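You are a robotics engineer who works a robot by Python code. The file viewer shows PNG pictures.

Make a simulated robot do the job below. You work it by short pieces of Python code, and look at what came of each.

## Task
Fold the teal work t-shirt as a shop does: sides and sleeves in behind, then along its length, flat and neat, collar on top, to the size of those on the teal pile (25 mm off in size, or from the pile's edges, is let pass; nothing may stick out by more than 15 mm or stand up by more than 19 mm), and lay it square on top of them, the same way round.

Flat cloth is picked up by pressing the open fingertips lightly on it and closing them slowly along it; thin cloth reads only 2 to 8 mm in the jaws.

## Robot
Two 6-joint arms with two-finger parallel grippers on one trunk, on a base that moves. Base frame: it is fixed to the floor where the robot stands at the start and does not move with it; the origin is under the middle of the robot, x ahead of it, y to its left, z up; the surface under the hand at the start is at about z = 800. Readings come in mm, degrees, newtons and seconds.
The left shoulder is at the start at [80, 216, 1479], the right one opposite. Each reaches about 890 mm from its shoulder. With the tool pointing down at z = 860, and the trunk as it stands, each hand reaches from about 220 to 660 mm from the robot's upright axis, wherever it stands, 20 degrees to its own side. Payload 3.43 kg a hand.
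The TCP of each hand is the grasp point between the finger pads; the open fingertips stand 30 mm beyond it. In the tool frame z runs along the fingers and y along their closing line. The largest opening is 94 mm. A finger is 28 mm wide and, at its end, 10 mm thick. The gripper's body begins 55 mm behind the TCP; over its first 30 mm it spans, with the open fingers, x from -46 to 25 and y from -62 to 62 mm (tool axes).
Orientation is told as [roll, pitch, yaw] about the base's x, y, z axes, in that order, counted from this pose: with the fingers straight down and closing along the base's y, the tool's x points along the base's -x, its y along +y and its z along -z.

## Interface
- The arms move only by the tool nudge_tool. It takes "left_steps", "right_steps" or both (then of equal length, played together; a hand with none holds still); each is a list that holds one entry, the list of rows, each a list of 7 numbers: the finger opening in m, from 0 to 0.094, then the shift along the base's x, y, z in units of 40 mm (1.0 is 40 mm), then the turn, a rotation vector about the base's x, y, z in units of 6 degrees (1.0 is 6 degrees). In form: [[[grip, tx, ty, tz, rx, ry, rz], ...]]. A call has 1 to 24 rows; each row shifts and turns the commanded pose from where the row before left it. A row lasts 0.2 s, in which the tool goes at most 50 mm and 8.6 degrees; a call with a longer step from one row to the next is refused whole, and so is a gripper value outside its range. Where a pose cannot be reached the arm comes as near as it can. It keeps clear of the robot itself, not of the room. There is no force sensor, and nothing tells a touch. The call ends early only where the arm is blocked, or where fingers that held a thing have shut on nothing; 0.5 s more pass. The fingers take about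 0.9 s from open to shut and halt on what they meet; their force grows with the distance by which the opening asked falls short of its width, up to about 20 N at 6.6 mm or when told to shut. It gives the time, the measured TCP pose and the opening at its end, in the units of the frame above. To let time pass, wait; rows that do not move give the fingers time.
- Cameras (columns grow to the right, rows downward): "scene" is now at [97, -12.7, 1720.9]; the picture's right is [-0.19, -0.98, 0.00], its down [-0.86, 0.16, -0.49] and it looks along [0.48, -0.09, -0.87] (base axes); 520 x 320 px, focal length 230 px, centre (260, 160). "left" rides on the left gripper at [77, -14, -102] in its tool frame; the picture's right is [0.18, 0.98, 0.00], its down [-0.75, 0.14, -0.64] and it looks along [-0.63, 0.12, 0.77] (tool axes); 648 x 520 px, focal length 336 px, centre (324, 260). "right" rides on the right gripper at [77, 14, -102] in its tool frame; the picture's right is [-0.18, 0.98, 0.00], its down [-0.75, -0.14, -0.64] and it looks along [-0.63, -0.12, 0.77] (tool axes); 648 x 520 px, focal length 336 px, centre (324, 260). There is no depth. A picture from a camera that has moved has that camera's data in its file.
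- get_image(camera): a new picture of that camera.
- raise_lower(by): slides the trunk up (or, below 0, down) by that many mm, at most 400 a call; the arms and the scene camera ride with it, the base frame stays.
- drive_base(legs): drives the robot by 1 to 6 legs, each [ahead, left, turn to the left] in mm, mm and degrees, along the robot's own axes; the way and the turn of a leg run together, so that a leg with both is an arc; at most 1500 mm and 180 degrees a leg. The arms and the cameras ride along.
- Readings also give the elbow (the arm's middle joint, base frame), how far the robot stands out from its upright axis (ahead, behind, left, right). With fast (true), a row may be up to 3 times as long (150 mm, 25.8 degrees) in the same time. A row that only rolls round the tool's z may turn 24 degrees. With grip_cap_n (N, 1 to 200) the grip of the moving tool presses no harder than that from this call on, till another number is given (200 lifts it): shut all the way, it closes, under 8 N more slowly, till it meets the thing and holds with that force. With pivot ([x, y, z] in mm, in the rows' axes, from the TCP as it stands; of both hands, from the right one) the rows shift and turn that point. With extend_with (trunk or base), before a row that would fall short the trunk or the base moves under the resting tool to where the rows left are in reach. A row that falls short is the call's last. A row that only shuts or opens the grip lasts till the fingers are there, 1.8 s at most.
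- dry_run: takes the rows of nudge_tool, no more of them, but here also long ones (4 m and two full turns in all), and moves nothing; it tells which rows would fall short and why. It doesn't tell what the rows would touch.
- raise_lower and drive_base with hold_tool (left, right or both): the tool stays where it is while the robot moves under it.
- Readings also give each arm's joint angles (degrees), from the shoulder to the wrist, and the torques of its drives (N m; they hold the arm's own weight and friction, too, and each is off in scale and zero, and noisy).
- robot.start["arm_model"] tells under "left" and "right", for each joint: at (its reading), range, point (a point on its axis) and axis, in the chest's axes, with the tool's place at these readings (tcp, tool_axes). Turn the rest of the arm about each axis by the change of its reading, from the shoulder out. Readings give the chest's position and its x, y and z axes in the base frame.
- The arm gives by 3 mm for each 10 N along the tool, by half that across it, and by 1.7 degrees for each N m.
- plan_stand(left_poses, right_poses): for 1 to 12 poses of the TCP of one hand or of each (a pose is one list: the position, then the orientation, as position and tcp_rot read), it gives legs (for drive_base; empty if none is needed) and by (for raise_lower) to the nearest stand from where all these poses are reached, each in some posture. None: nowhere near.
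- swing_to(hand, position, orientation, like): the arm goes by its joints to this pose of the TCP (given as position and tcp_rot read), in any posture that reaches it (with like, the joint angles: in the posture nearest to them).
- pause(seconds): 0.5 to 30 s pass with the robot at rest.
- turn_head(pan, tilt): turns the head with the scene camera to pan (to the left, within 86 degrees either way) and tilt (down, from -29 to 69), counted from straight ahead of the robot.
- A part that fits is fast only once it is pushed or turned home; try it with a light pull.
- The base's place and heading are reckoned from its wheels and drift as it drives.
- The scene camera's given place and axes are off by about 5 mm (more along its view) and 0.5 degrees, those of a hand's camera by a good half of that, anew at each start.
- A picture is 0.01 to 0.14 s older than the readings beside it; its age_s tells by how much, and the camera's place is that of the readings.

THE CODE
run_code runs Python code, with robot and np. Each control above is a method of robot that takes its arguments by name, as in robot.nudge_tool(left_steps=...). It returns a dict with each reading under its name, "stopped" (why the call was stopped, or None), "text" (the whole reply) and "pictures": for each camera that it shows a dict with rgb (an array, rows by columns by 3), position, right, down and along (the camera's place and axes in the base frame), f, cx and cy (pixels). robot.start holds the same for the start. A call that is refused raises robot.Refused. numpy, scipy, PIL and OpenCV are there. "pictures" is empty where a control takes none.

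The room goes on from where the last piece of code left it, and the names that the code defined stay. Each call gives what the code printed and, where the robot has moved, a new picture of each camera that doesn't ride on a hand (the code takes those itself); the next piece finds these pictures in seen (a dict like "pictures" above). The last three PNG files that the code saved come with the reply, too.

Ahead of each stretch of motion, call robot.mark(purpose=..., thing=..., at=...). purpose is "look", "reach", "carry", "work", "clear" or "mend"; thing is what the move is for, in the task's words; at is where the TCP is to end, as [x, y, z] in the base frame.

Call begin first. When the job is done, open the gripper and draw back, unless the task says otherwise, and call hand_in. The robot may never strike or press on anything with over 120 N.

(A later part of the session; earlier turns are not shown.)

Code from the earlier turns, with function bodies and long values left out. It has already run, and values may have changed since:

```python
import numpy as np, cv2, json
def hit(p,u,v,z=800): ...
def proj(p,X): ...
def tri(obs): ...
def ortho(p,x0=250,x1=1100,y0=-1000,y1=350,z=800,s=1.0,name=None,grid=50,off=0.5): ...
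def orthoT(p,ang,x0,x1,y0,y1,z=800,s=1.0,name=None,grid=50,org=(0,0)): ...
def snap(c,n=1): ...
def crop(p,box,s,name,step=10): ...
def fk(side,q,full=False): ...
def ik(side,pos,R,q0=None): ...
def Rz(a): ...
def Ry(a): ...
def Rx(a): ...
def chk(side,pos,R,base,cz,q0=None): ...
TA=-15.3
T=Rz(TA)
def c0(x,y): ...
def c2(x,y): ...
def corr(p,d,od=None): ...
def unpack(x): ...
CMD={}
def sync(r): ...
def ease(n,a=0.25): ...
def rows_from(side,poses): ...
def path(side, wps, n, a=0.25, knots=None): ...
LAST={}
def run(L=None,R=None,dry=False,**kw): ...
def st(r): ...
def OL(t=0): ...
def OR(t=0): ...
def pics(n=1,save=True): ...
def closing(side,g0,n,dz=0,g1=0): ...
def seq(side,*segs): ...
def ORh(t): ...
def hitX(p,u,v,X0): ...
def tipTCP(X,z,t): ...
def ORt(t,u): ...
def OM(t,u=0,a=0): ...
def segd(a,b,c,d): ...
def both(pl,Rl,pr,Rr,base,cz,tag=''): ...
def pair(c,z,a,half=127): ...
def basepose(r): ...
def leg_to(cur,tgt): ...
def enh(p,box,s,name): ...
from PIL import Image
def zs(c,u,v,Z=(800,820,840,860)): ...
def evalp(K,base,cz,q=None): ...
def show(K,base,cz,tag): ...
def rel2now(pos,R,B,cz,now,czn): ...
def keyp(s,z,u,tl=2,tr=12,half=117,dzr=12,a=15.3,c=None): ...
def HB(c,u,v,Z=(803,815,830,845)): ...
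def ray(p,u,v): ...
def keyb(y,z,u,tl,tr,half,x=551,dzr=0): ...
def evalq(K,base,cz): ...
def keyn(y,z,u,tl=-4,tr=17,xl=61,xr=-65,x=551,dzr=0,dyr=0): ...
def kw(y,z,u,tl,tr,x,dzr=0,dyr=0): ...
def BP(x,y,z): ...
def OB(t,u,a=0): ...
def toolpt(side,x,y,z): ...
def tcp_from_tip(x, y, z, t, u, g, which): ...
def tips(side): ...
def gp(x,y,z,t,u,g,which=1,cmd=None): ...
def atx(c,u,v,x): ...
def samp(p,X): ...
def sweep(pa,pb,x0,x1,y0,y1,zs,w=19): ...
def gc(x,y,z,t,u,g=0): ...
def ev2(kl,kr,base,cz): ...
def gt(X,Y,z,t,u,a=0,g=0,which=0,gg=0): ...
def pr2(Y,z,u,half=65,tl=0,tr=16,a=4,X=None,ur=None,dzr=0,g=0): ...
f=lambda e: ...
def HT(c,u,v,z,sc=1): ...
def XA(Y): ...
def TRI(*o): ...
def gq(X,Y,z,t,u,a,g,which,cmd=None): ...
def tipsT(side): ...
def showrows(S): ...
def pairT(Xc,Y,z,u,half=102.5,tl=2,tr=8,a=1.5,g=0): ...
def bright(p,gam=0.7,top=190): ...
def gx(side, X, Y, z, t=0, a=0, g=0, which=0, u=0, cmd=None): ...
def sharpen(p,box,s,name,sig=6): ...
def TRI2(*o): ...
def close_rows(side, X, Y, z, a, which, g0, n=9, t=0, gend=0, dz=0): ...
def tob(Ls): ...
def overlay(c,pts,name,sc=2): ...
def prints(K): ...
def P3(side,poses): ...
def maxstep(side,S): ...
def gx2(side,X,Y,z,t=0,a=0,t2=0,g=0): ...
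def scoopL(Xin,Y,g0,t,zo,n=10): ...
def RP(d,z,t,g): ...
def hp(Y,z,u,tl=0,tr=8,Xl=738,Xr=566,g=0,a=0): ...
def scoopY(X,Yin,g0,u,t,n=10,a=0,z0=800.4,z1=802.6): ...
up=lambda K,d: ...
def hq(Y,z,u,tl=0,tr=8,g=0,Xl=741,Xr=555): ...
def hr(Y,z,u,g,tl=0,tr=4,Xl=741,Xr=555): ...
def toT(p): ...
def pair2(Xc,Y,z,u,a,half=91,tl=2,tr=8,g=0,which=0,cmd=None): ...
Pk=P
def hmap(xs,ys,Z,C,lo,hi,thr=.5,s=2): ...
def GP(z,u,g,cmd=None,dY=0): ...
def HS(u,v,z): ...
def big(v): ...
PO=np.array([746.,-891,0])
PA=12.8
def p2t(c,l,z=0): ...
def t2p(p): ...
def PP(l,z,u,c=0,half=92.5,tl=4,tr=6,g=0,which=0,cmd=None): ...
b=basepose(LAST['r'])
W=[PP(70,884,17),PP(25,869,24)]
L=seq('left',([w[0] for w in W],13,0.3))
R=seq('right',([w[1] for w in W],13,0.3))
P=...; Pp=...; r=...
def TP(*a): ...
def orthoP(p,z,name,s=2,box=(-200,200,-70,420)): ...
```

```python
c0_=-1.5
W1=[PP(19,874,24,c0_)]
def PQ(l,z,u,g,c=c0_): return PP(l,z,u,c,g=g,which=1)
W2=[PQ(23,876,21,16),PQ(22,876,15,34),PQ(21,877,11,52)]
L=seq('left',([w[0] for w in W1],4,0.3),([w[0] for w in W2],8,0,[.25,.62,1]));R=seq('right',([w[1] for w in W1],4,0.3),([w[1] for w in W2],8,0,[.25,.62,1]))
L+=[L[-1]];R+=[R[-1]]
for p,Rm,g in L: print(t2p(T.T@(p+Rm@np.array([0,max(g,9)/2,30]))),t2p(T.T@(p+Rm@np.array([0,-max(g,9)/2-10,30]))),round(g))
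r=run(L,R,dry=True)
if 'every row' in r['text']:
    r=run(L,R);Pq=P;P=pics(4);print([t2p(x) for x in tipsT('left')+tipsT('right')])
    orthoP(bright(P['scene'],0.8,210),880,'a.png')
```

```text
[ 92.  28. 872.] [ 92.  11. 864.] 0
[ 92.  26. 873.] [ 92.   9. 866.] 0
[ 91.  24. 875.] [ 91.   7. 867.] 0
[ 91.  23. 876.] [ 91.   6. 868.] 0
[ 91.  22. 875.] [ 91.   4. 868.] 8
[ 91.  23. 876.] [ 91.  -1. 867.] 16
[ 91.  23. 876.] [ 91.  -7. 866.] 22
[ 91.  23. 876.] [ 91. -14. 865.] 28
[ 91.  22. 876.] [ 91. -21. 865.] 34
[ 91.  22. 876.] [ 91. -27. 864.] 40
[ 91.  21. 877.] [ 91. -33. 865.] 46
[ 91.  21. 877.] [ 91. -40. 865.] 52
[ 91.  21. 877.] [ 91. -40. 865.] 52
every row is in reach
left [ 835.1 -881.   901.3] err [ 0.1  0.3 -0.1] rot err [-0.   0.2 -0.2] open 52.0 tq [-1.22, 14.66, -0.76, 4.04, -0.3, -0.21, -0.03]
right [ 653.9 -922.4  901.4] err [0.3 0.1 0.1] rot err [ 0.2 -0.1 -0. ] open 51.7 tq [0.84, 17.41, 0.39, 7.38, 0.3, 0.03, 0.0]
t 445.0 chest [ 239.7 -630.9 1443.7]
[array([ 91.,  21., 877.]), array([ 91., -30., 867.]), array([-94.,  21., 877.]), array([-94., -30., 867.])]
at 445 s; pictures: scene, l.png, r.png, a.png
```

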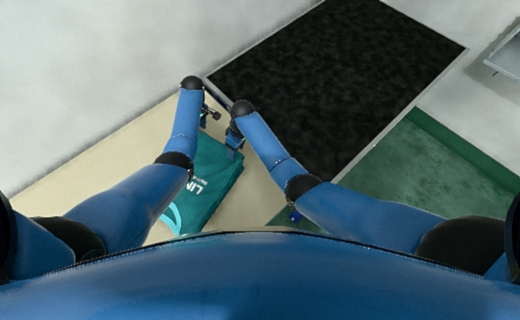

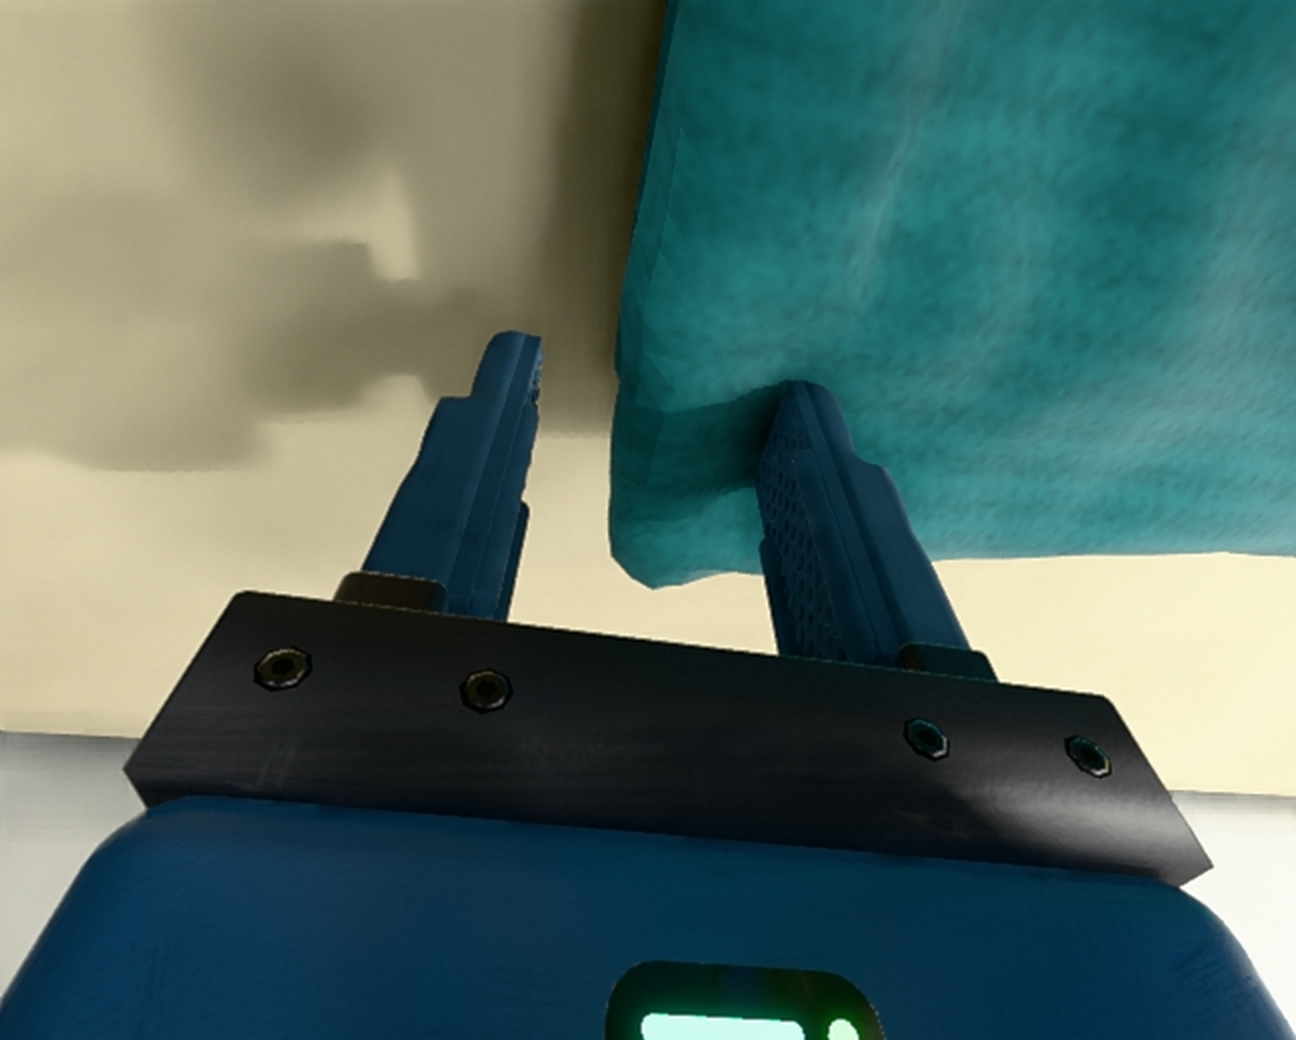

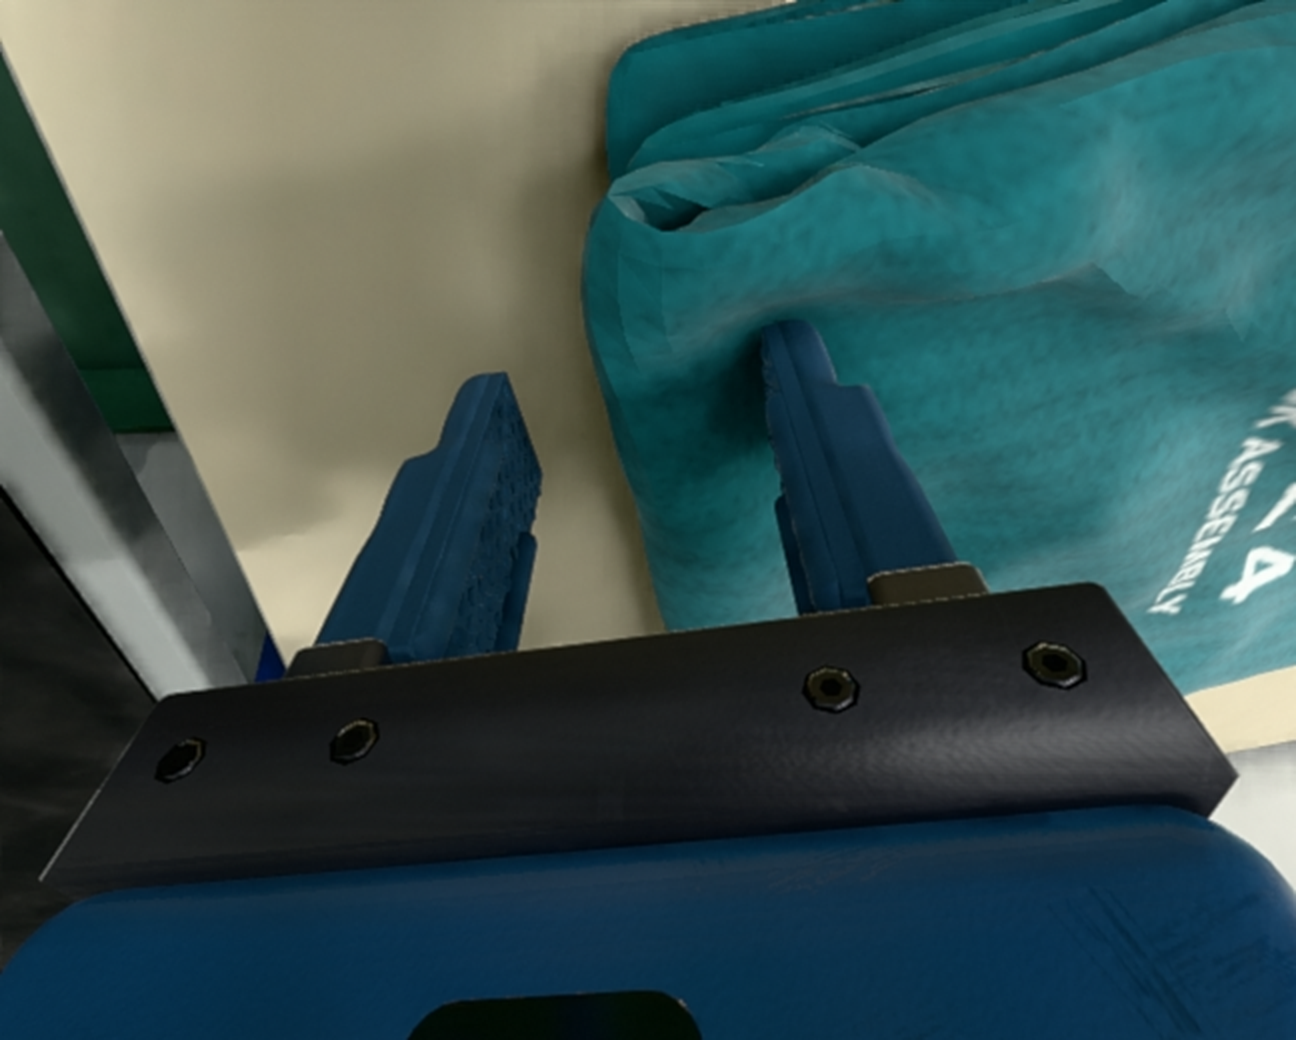

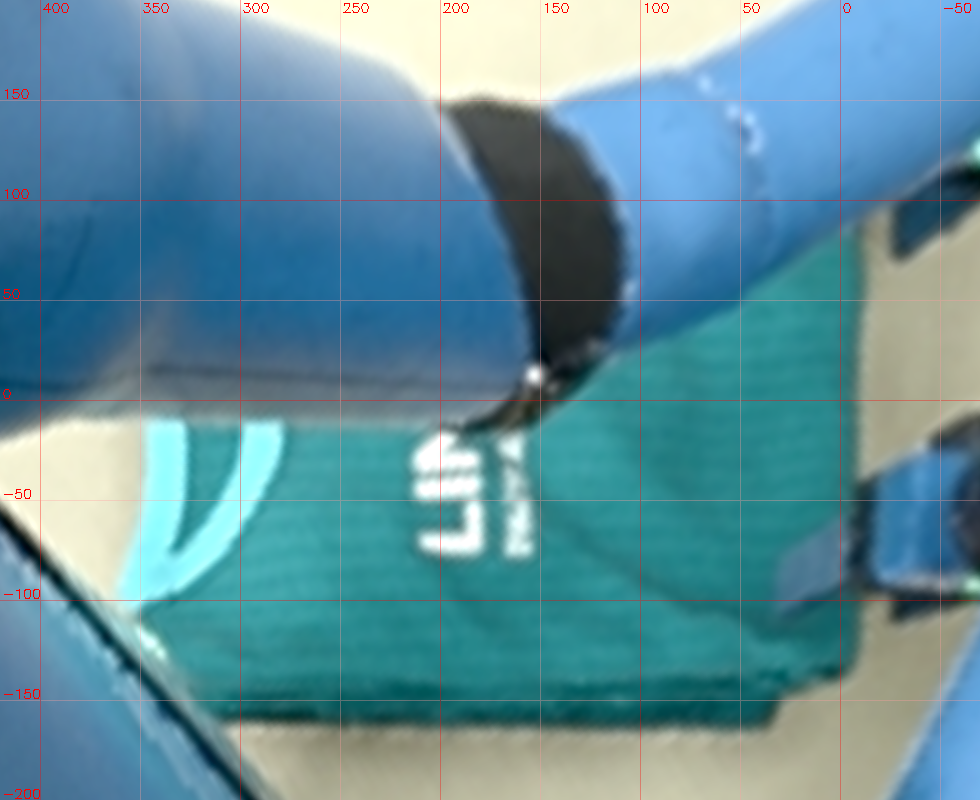

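```python
def PG(c,l,z,t=0,u=0,a=0,g=52,which=0):
    q=p2t(c,l);return gq(q[0],q[1],z,t,u,PA+a,g,which)
b=basepose(LAST['r'])
A1=PG(90,-2,915,4,6);B1=PG(-94,-2,915,6,6)
A2=PG(62,120,985,2,-8,0,70);B2=PG(-125,70,985,8,-4,0,70)
print(f(ev2(A1,B1,b,1444)),f(ev2(A2,B2,b,1444)))
L=seq('left',([A1,A2],11,0.3));R=seq('right',([B1,B2],11,0.3))
r=run(L,R,dry=True)
if 'every row' in r['text']:
    robot.mark(purpose='clear',thing='folded teal work t-shirt on the teal pile',at=[float(v) for v in T@A2[0]])
    r=run(L,R);Pr=P;P=pics(6)
    orthoP(bright(P['scene'],0.8,210),880,'a.png')
```

```text
0/0/gap 159 j6 -101 -96 elb 71 75 0/0/gap 193 j6 -113 -108 elb 114 102
every row is in reach
left [ 777.5 -756.6 1014.9] err [-0.4 -0.1  0.2] rot err [ 0.2  0.1 -0.3] open 68.4 tq [-1.39, 9.25, -1.22, 4.12, -0.09, 0.07, 0.01]
right [ 604.4 -849.5 1014.6] err [ 0.3 -0.2 -0. ] rot err [ 0.1  0.1 -0.1] open 69.8 tq [0.54, 13.93, 0.45, 7.31, 0.09, 0.12, 0.02]
t 447.8 chest [ 239.7 -631.3 1443.7]
at 448 s; pictures: scene, l.png, r.png, a.png
```

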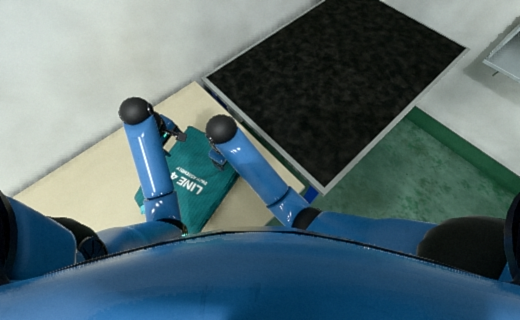

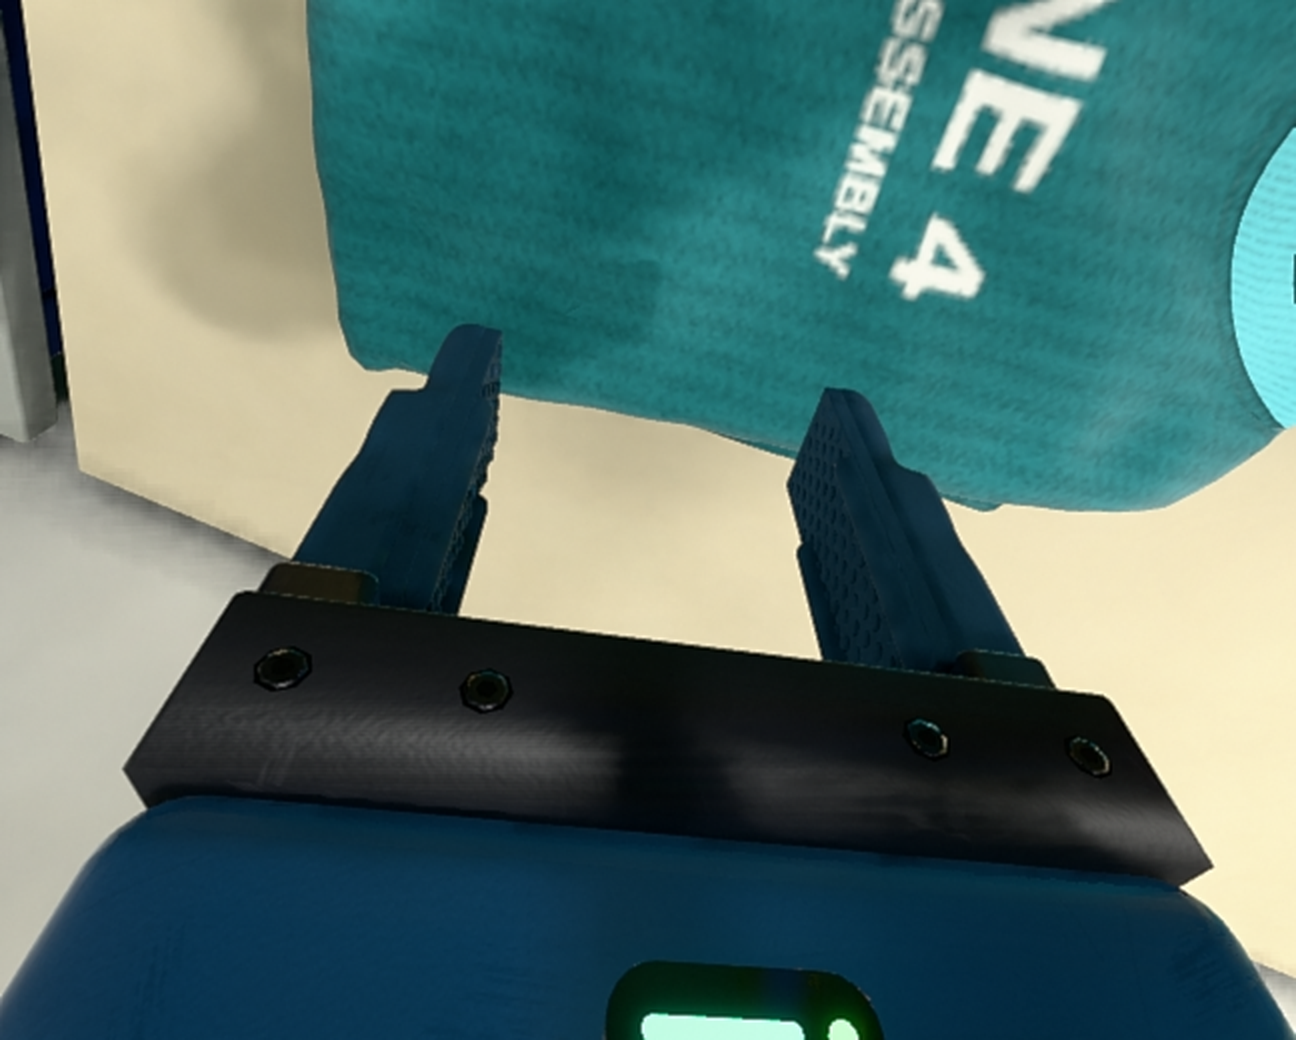

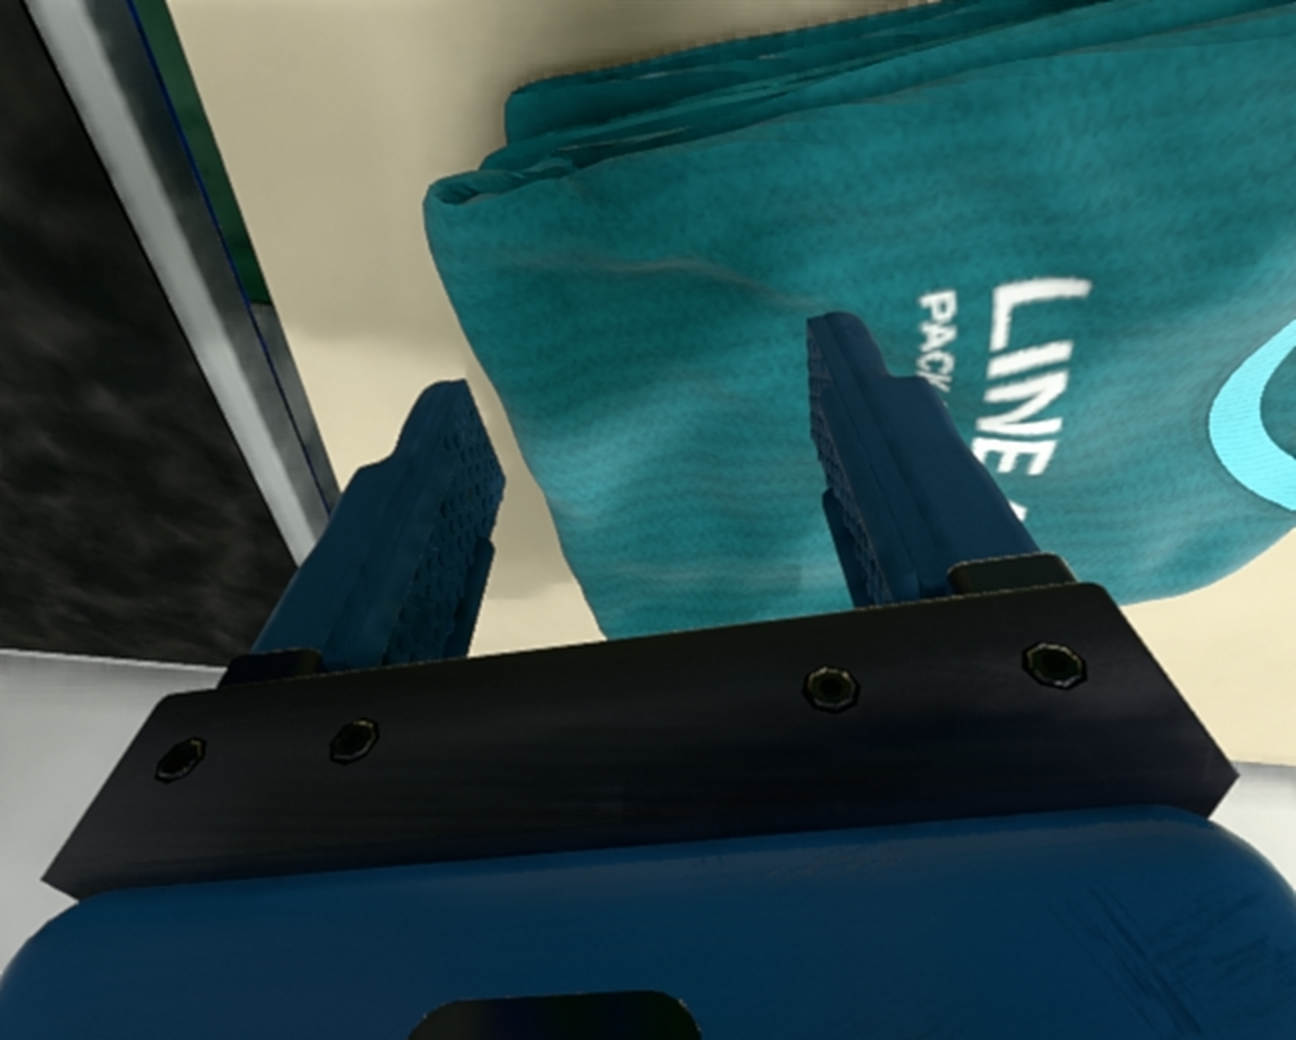

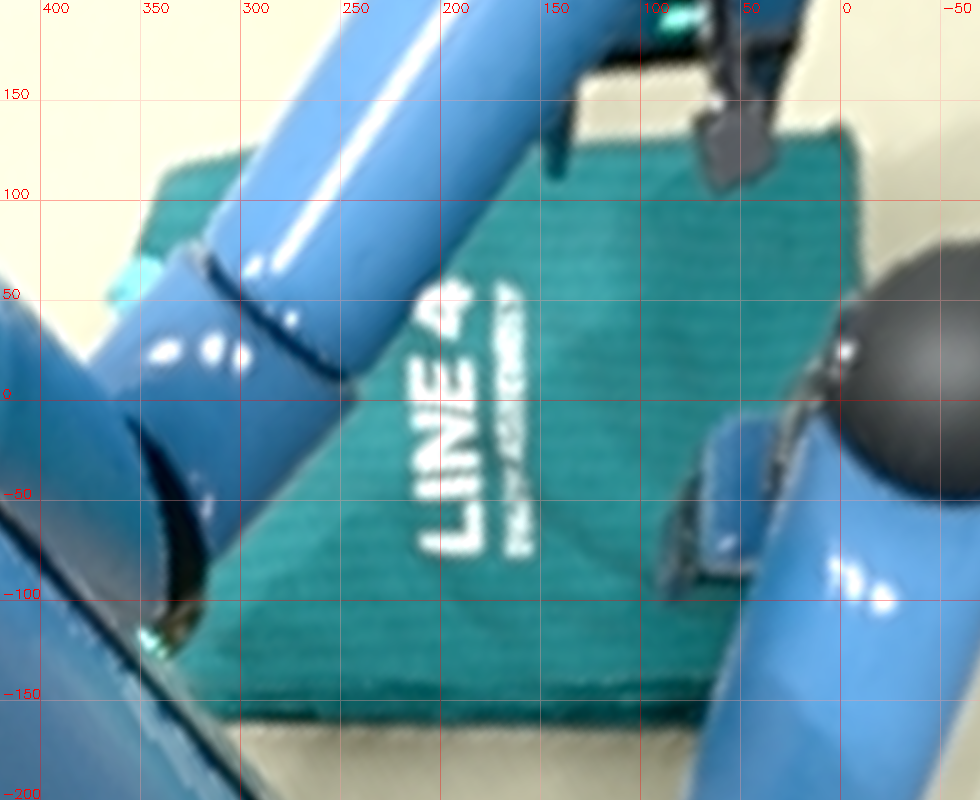

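```python
def toP(p):
    q=toT(p);R_=Rz(-PA);q['position']=R_@(q['position']-PO)
    for k in ['right','down','along']: q[k]=R_@q[k]
    return q
xs,ys,Z,C=sweep(toP(P['left']),toP(P['right']),-160,160,-30,390,np.arange(850,915,1.),w=23)
xs,ys,Z2,C2=sweep(toP(P['right']),toP(Pr['right']),-160,160,-30,390,np.arange(850,915,1.),w=23)
Image.fromarray(np.hstack([hmap(xs,ys,Z,C,855,905,.4),hmap(xs,ys,Z2,C2,855,905,.4)])).save('h.png')
a=orthoP(bright(P['left'],0.8,210),876,'a.png');a=orthoP(bright(P['right'],0.8,210),876,'b.png')
```

```text
at 448 s; pictures: h.png, a.png, b.png
```

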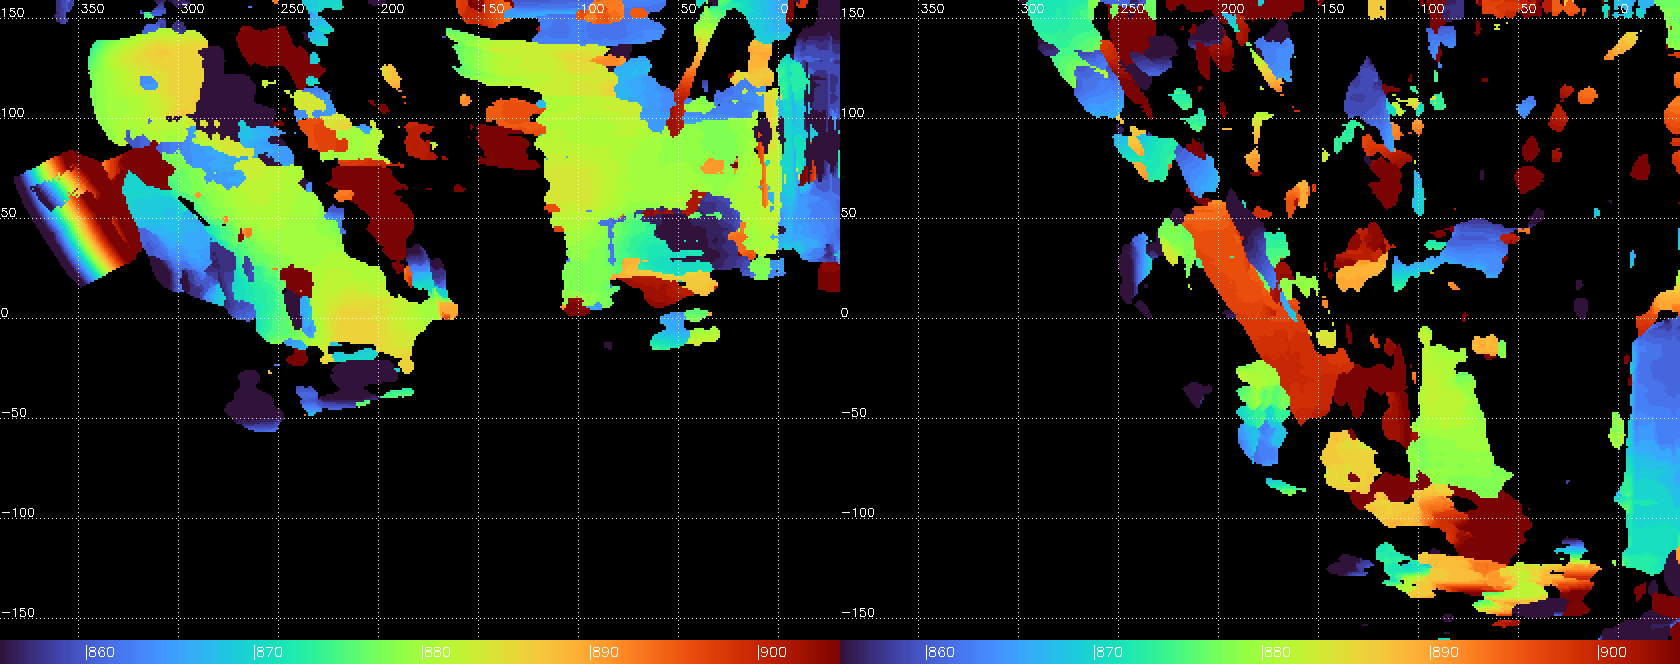

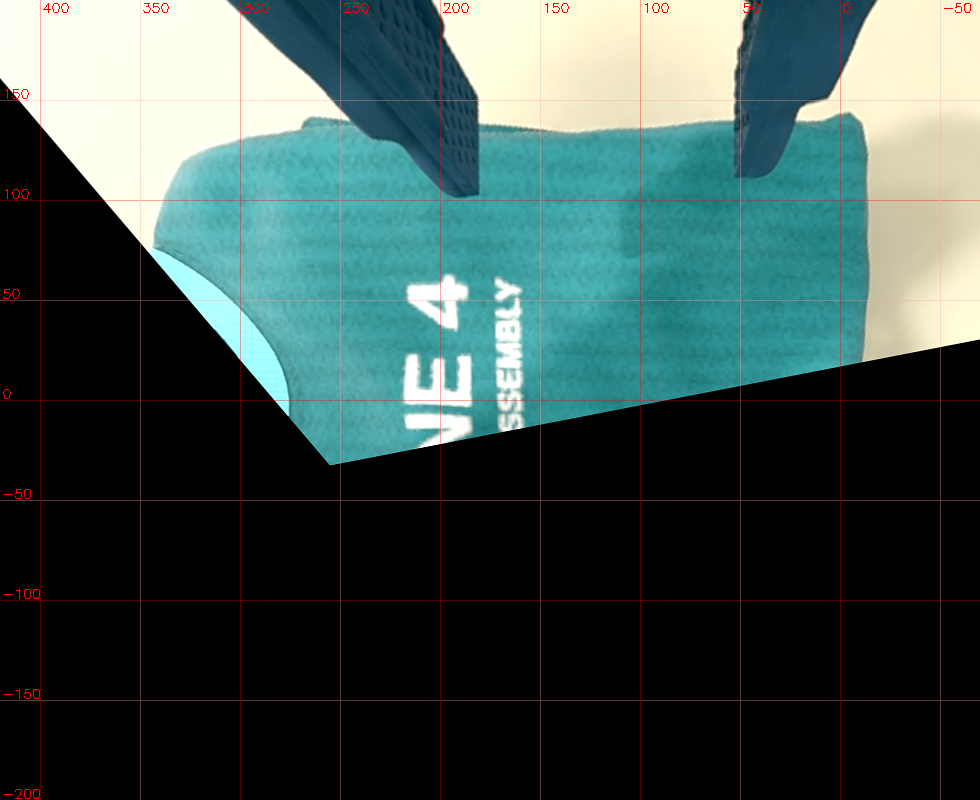

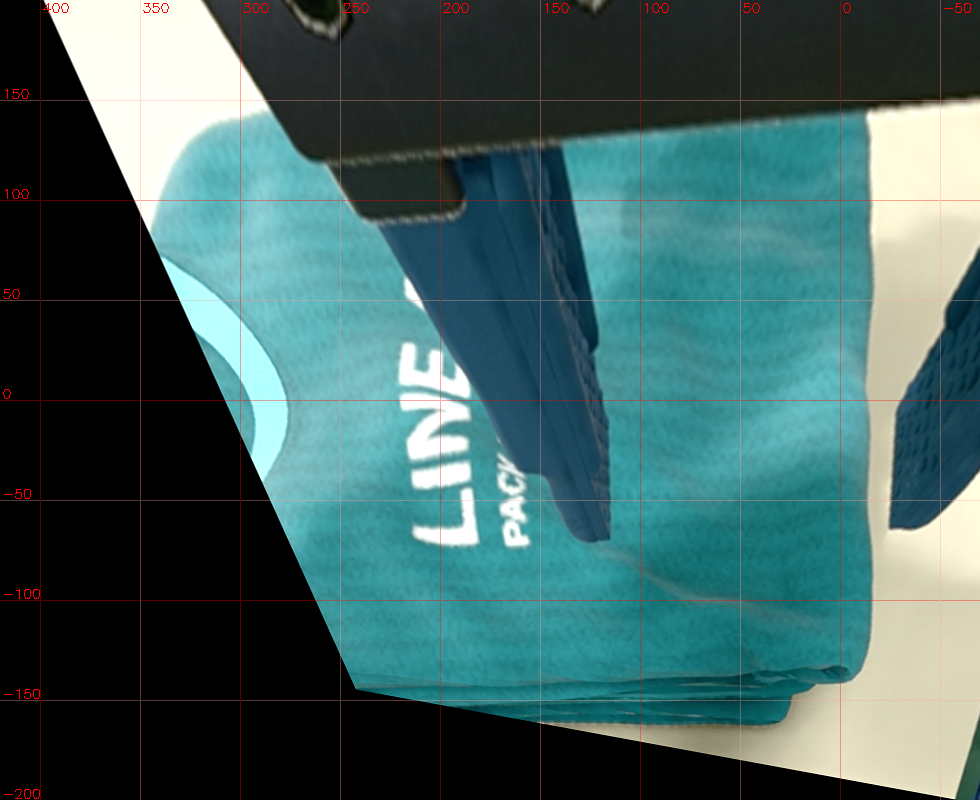

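```python
b=basepose(LAST['r']);tg=(b[0]-36,b[1]+160,b[2]);leg=leg_to(b,tg);print(leg)
robot.mark(purpose='clear',thing='folded teal work t-shirt on the teal pile',at=[float(v) for v in CMD['left'][0]+T@np.array([-36,160,0.])])
r=robot.drive_base(legs=[leg]);LAST['r']=r;sync(r);st(r);print(basepose(r))
Ps=P;P=pics(8)
orthoP(bright(P['scene'],0.8,210),876,'a.png')
```

```text
[-139.80364092684158, 85.73763458131297, 0.0]
left [ 744.8 -601.4 1014. ] err [0. 0. 0.] rot err [0. 0. 0.] open 68.4 tq [-1.25, 8.64, -1.11, 4.3, -0.17, -0.06, -0.03]
right [ 571.  -693.8 1013.8] err [0. 0. 0.] rot err [0. 0. 0.] open 69.8 tq [0.42, 14.02, 0.3, 7.25, 0.13, 0.12, 0.0]
t 449.6 chest [ 207.5 -475.3 1443.6]
[ 205.9 -467.1  -46.3]
at 450 s; pictures: scene, l.png, r.png, a.png
```

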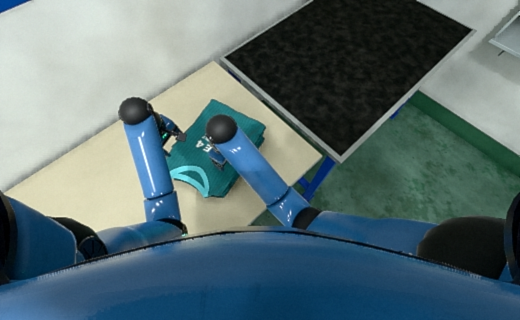

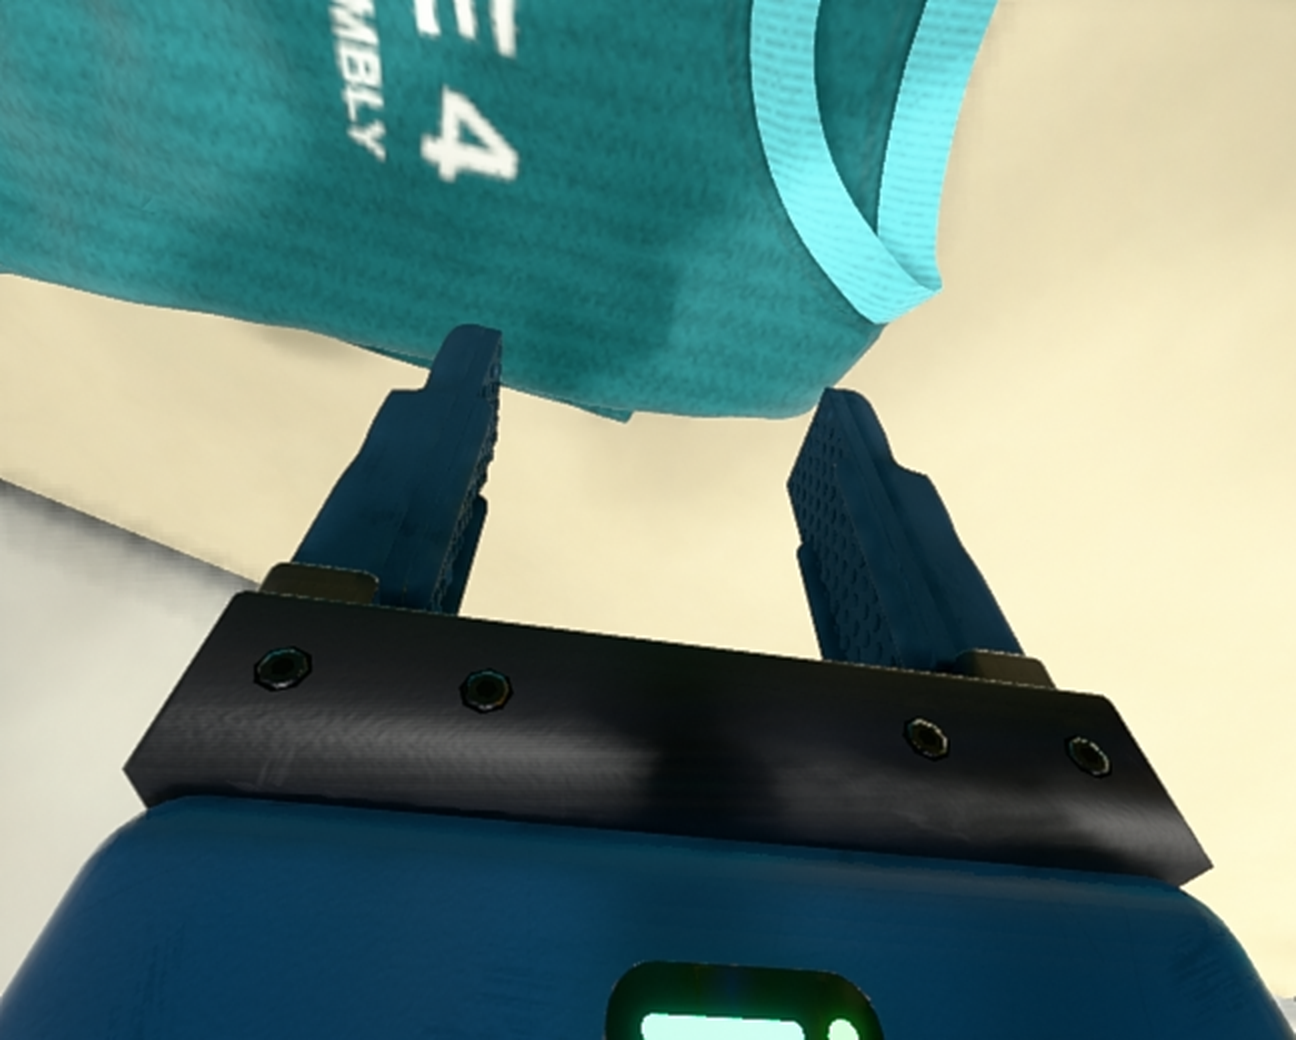

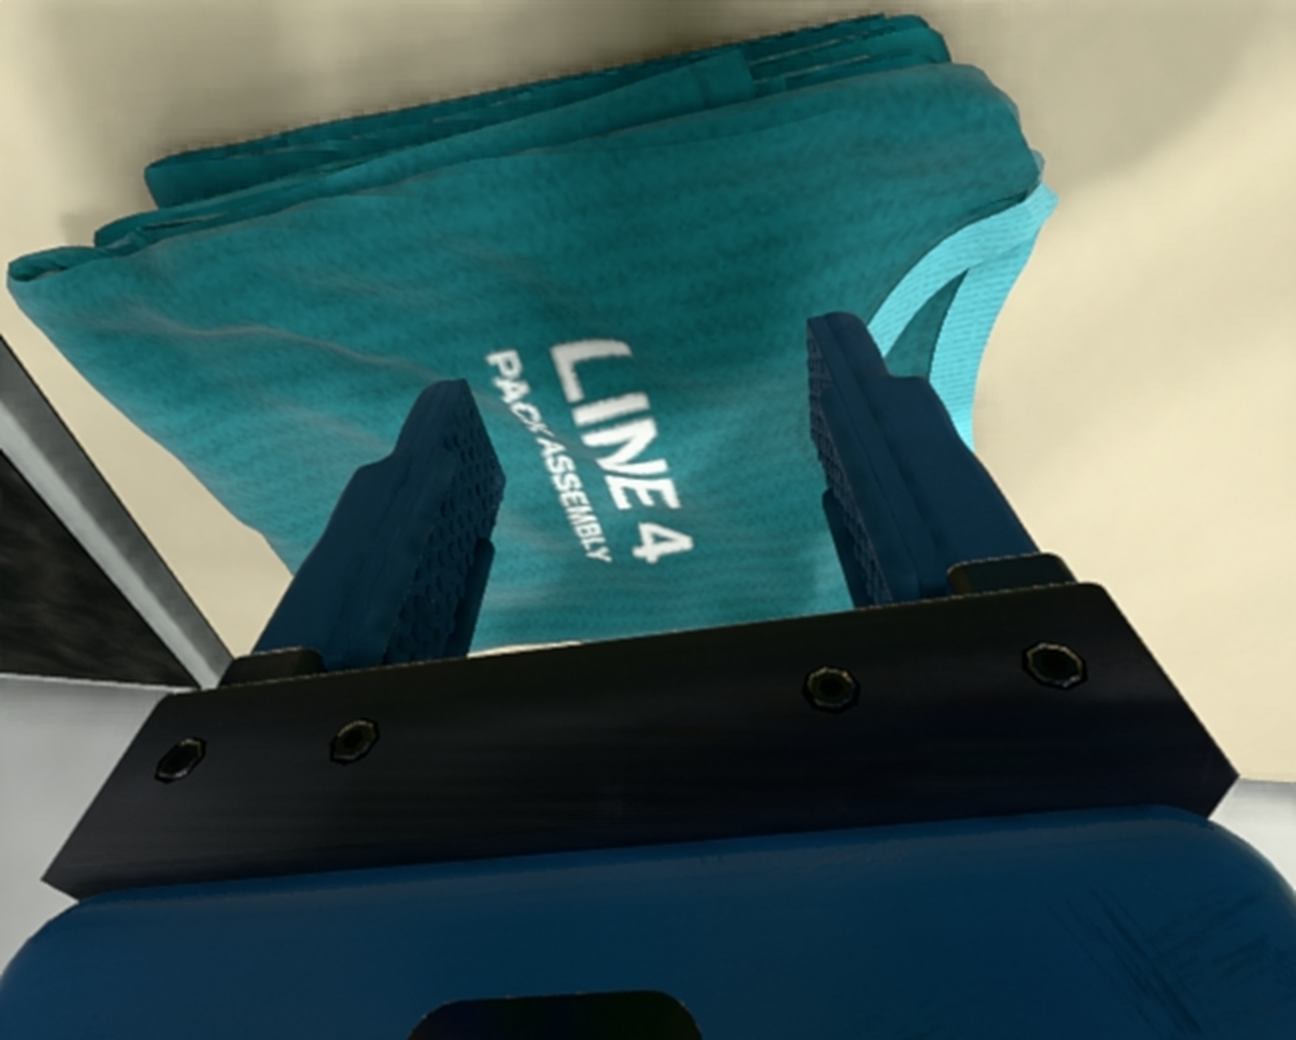

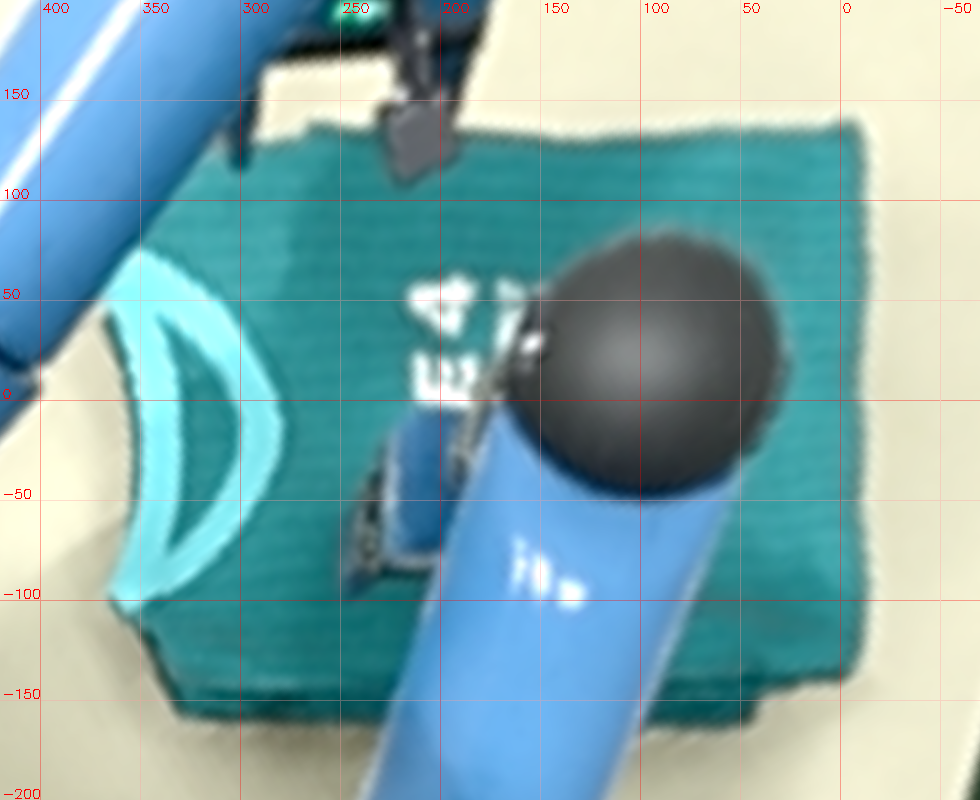

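```python
xs,ys,Z,C=sweep(toP(P['left']),toP(Ps['left']),-170,160,-30,390,np.arange(835,915,1.),w=19)
xs,ys,Z2,C2=sweep(toP(P['right']),toP(Ps['right']),-170,160,-30,390,np.arange(835,915,1.),w=19)
Image.fromarray(np.hstack([hmap(xs,ys,Z,C,850,900,.45),hmap(xs,ys,Z2,C2,850,900,.45)])).save('h.png')
im=bright(P['right'],0.6,150)['rgb']
Image.fromarray(im[0:130,270:550]).resize((1400,650),Image.BICUBIC).save('a.png')
Image.fromarray(im[40:180,0:280]).resize((1400,700),Image.BICUBIC).save('b.png')
```

```text
at 450 s; pictures: h.png, a.png, b.png
```

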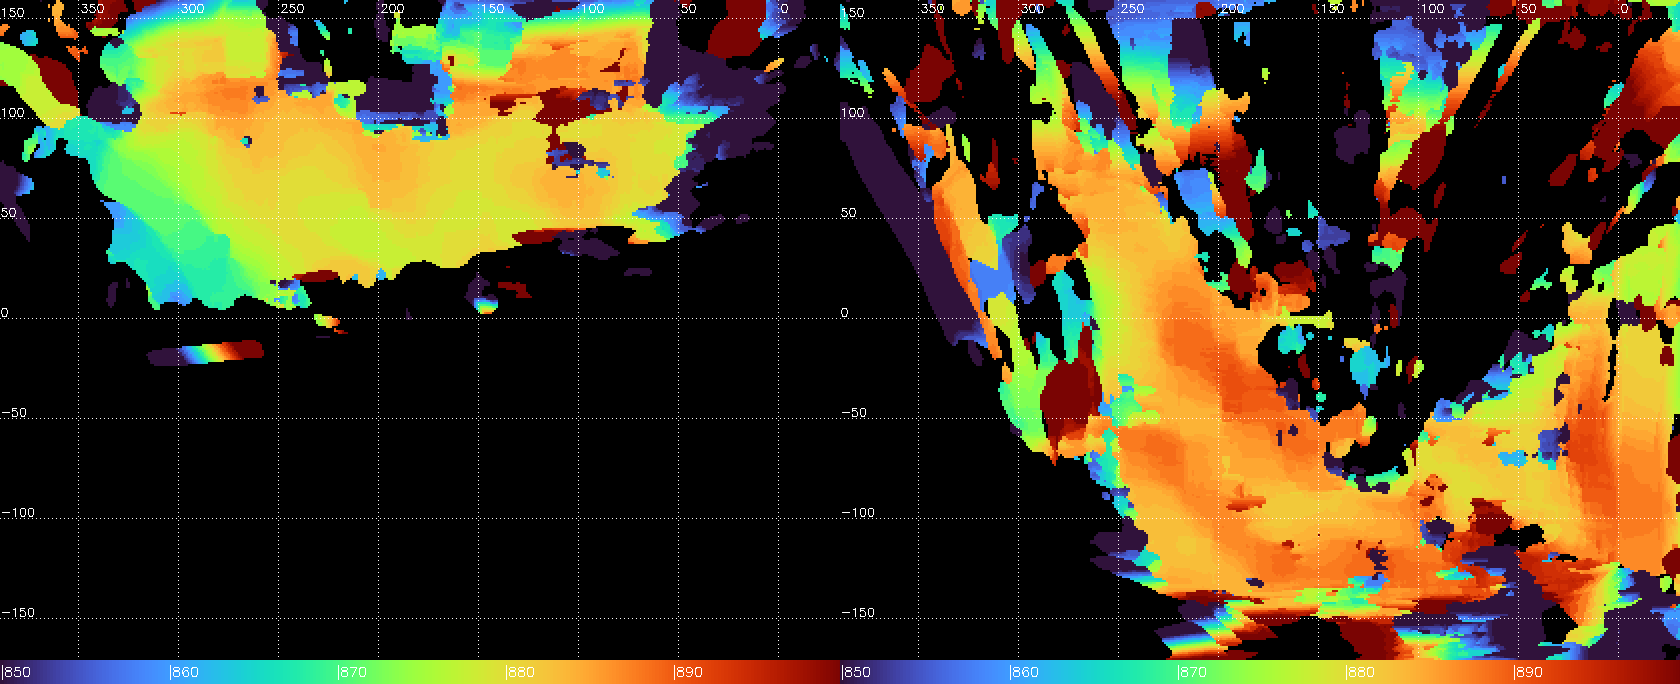

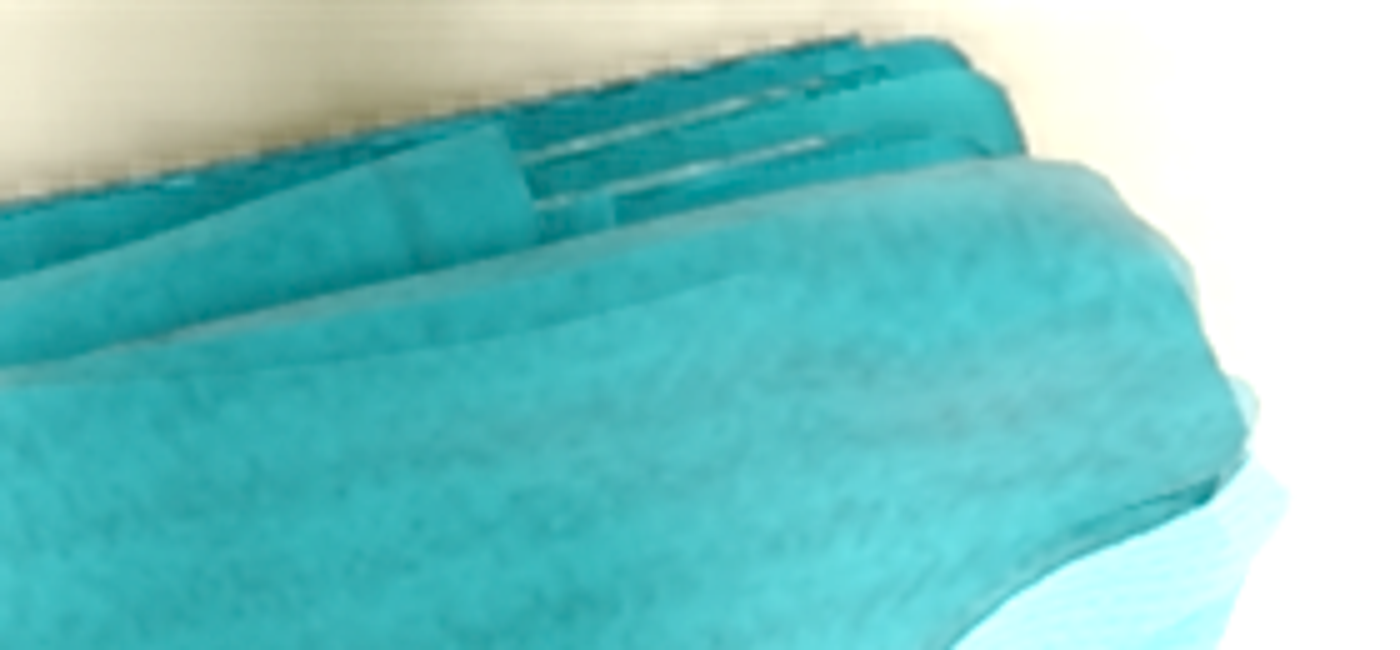

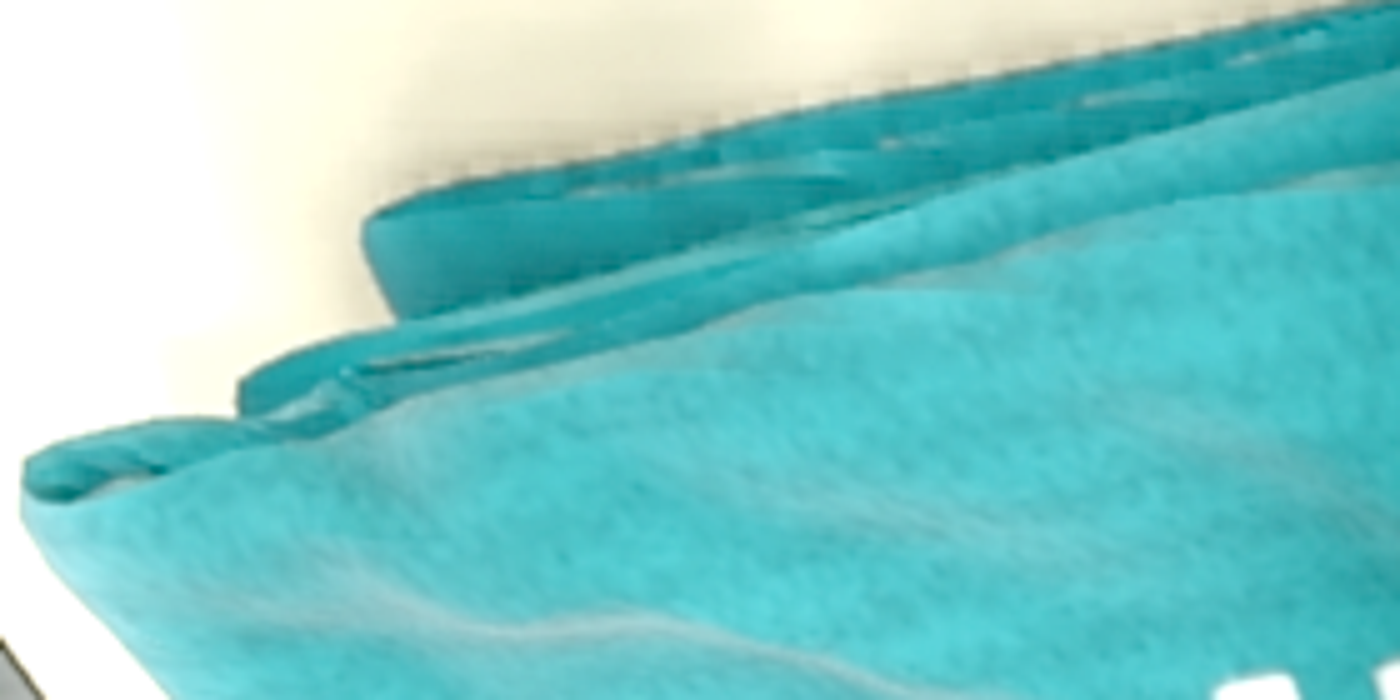

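```python
def HP(pic,u,v,z): return (Rz(-PA)@(T.T@hit(pic,u,v,z)-PO)).round()
print('cams',[t2p(T.T@np.array(P[c]['position'])) for c in P])
print('near hem corner',[HP(P['right'],370,25,z) for z in (845,855,865)])
print('near top edge at hem',[HP(P['right'],376,49,z) for z in (872,880)],[HP(P['right'],478,32,z) for z in (862,872)],[HP(P['right'],200,86,z) for z in (872,880)])
print('pile near sides: bottom',[HP(P['right'],u,v,z) for u,v,z in((441,7,803),(370,21,803),(250,44,803),(85,79,805))],'top',[HP(P['right'],u,v,z) for u,v,z in((380,40,843),(440,25,840),(70,110,850))])
print('far hem corner',TP((P['left'],628/2,421/2),(Ps['left'],991/2,511/2)))
print('far fold corner',[HP(Ps['left'],182,184,z) for z in (880,890)])
print('near fold corner',TP((P['right'],10/2,270/2),(Ps['right'],427/2,197/2)))
print('pile top near fold corner',TP((P['right'],96/2,236/2),(Ps['right'],483/2,164/2)),'pile bottom',TP((P['right'],146/2,172/2),(Ps['right'],506/2,100/2)))
print('far collar tip',[HP(P['left'],941/2,287/2,z) for z in (845,855,865)],'near tip',[HP(P['right'],1058/2,200/2,z) for z in (845,855,865)])
print('back neck',[HP(P['left'],996/2,2/2,z) for z in (850,860)],[HP(P['right'],973/2,420/2,z) for z in (850,860)])
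im=bright(P['scene'],0.6,200)['rgb'];Image.fromarray(im[130:210,150:260]).resize((1320,960),Image.BICUBIC).save('a.png')
```

```text
cams [array([-388.,  446., 1687.]), array([ -16.,  281., 1113.]), array([-214.,  250., 1101.])]
near hem corner [array([-150.,  259.,  845.]), array([-152.,  258.,  855.]), array([-155.,  258.,  865.])]
near top edge at hem [array([-144.,  260.,  872.]), array([-146.,  260.,  880.])] [array([-138.,  321.,  862.]), array([-142.,  318.,  872.])] [array([-143.,  145.,  872.]), array([-145.,  149.,  880.])]
pile near sides: bottom [array([-141.,  311.,  803.]), array([-142.,  260.,  803.]), array([-144.,  167.,  803.]), array([-145.,   20.,  805.])] top [array([-139.,  264.,  843.]), array([-140.,  303.,  840.]), array([-138.,   27.,  850.])]
far hem corner (array([140., 267., 877.]), np.float64(0.0))
far fold corner [array([141.,  -3., 880.]), array([134.,   2., 890.])]
near fold corner (array([-140.,   -5.,  883.]), np.float64(1.0))
pile top near fold corner (array([-136.,    6.,  852.]), np.float64(0.3)) pile bottom (array([-143.,   10.,  811.]), np.float64(0.3))
far collar tip [array([ 69., 374., 845.]), array([ 66., 370., 855.]), array([ 63., 367., 865.])] near tip [array([-82., 369., 845.]), array([-87., 364., 855.]), array([-92., 359., 865.])]
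back neck [array([-15., 349., 850.]), array([-15., 346., 860.])] [array([ 17., 353., 850.]), array([  8., 349., 860.])]
at 450 s; pictures: a.png
```

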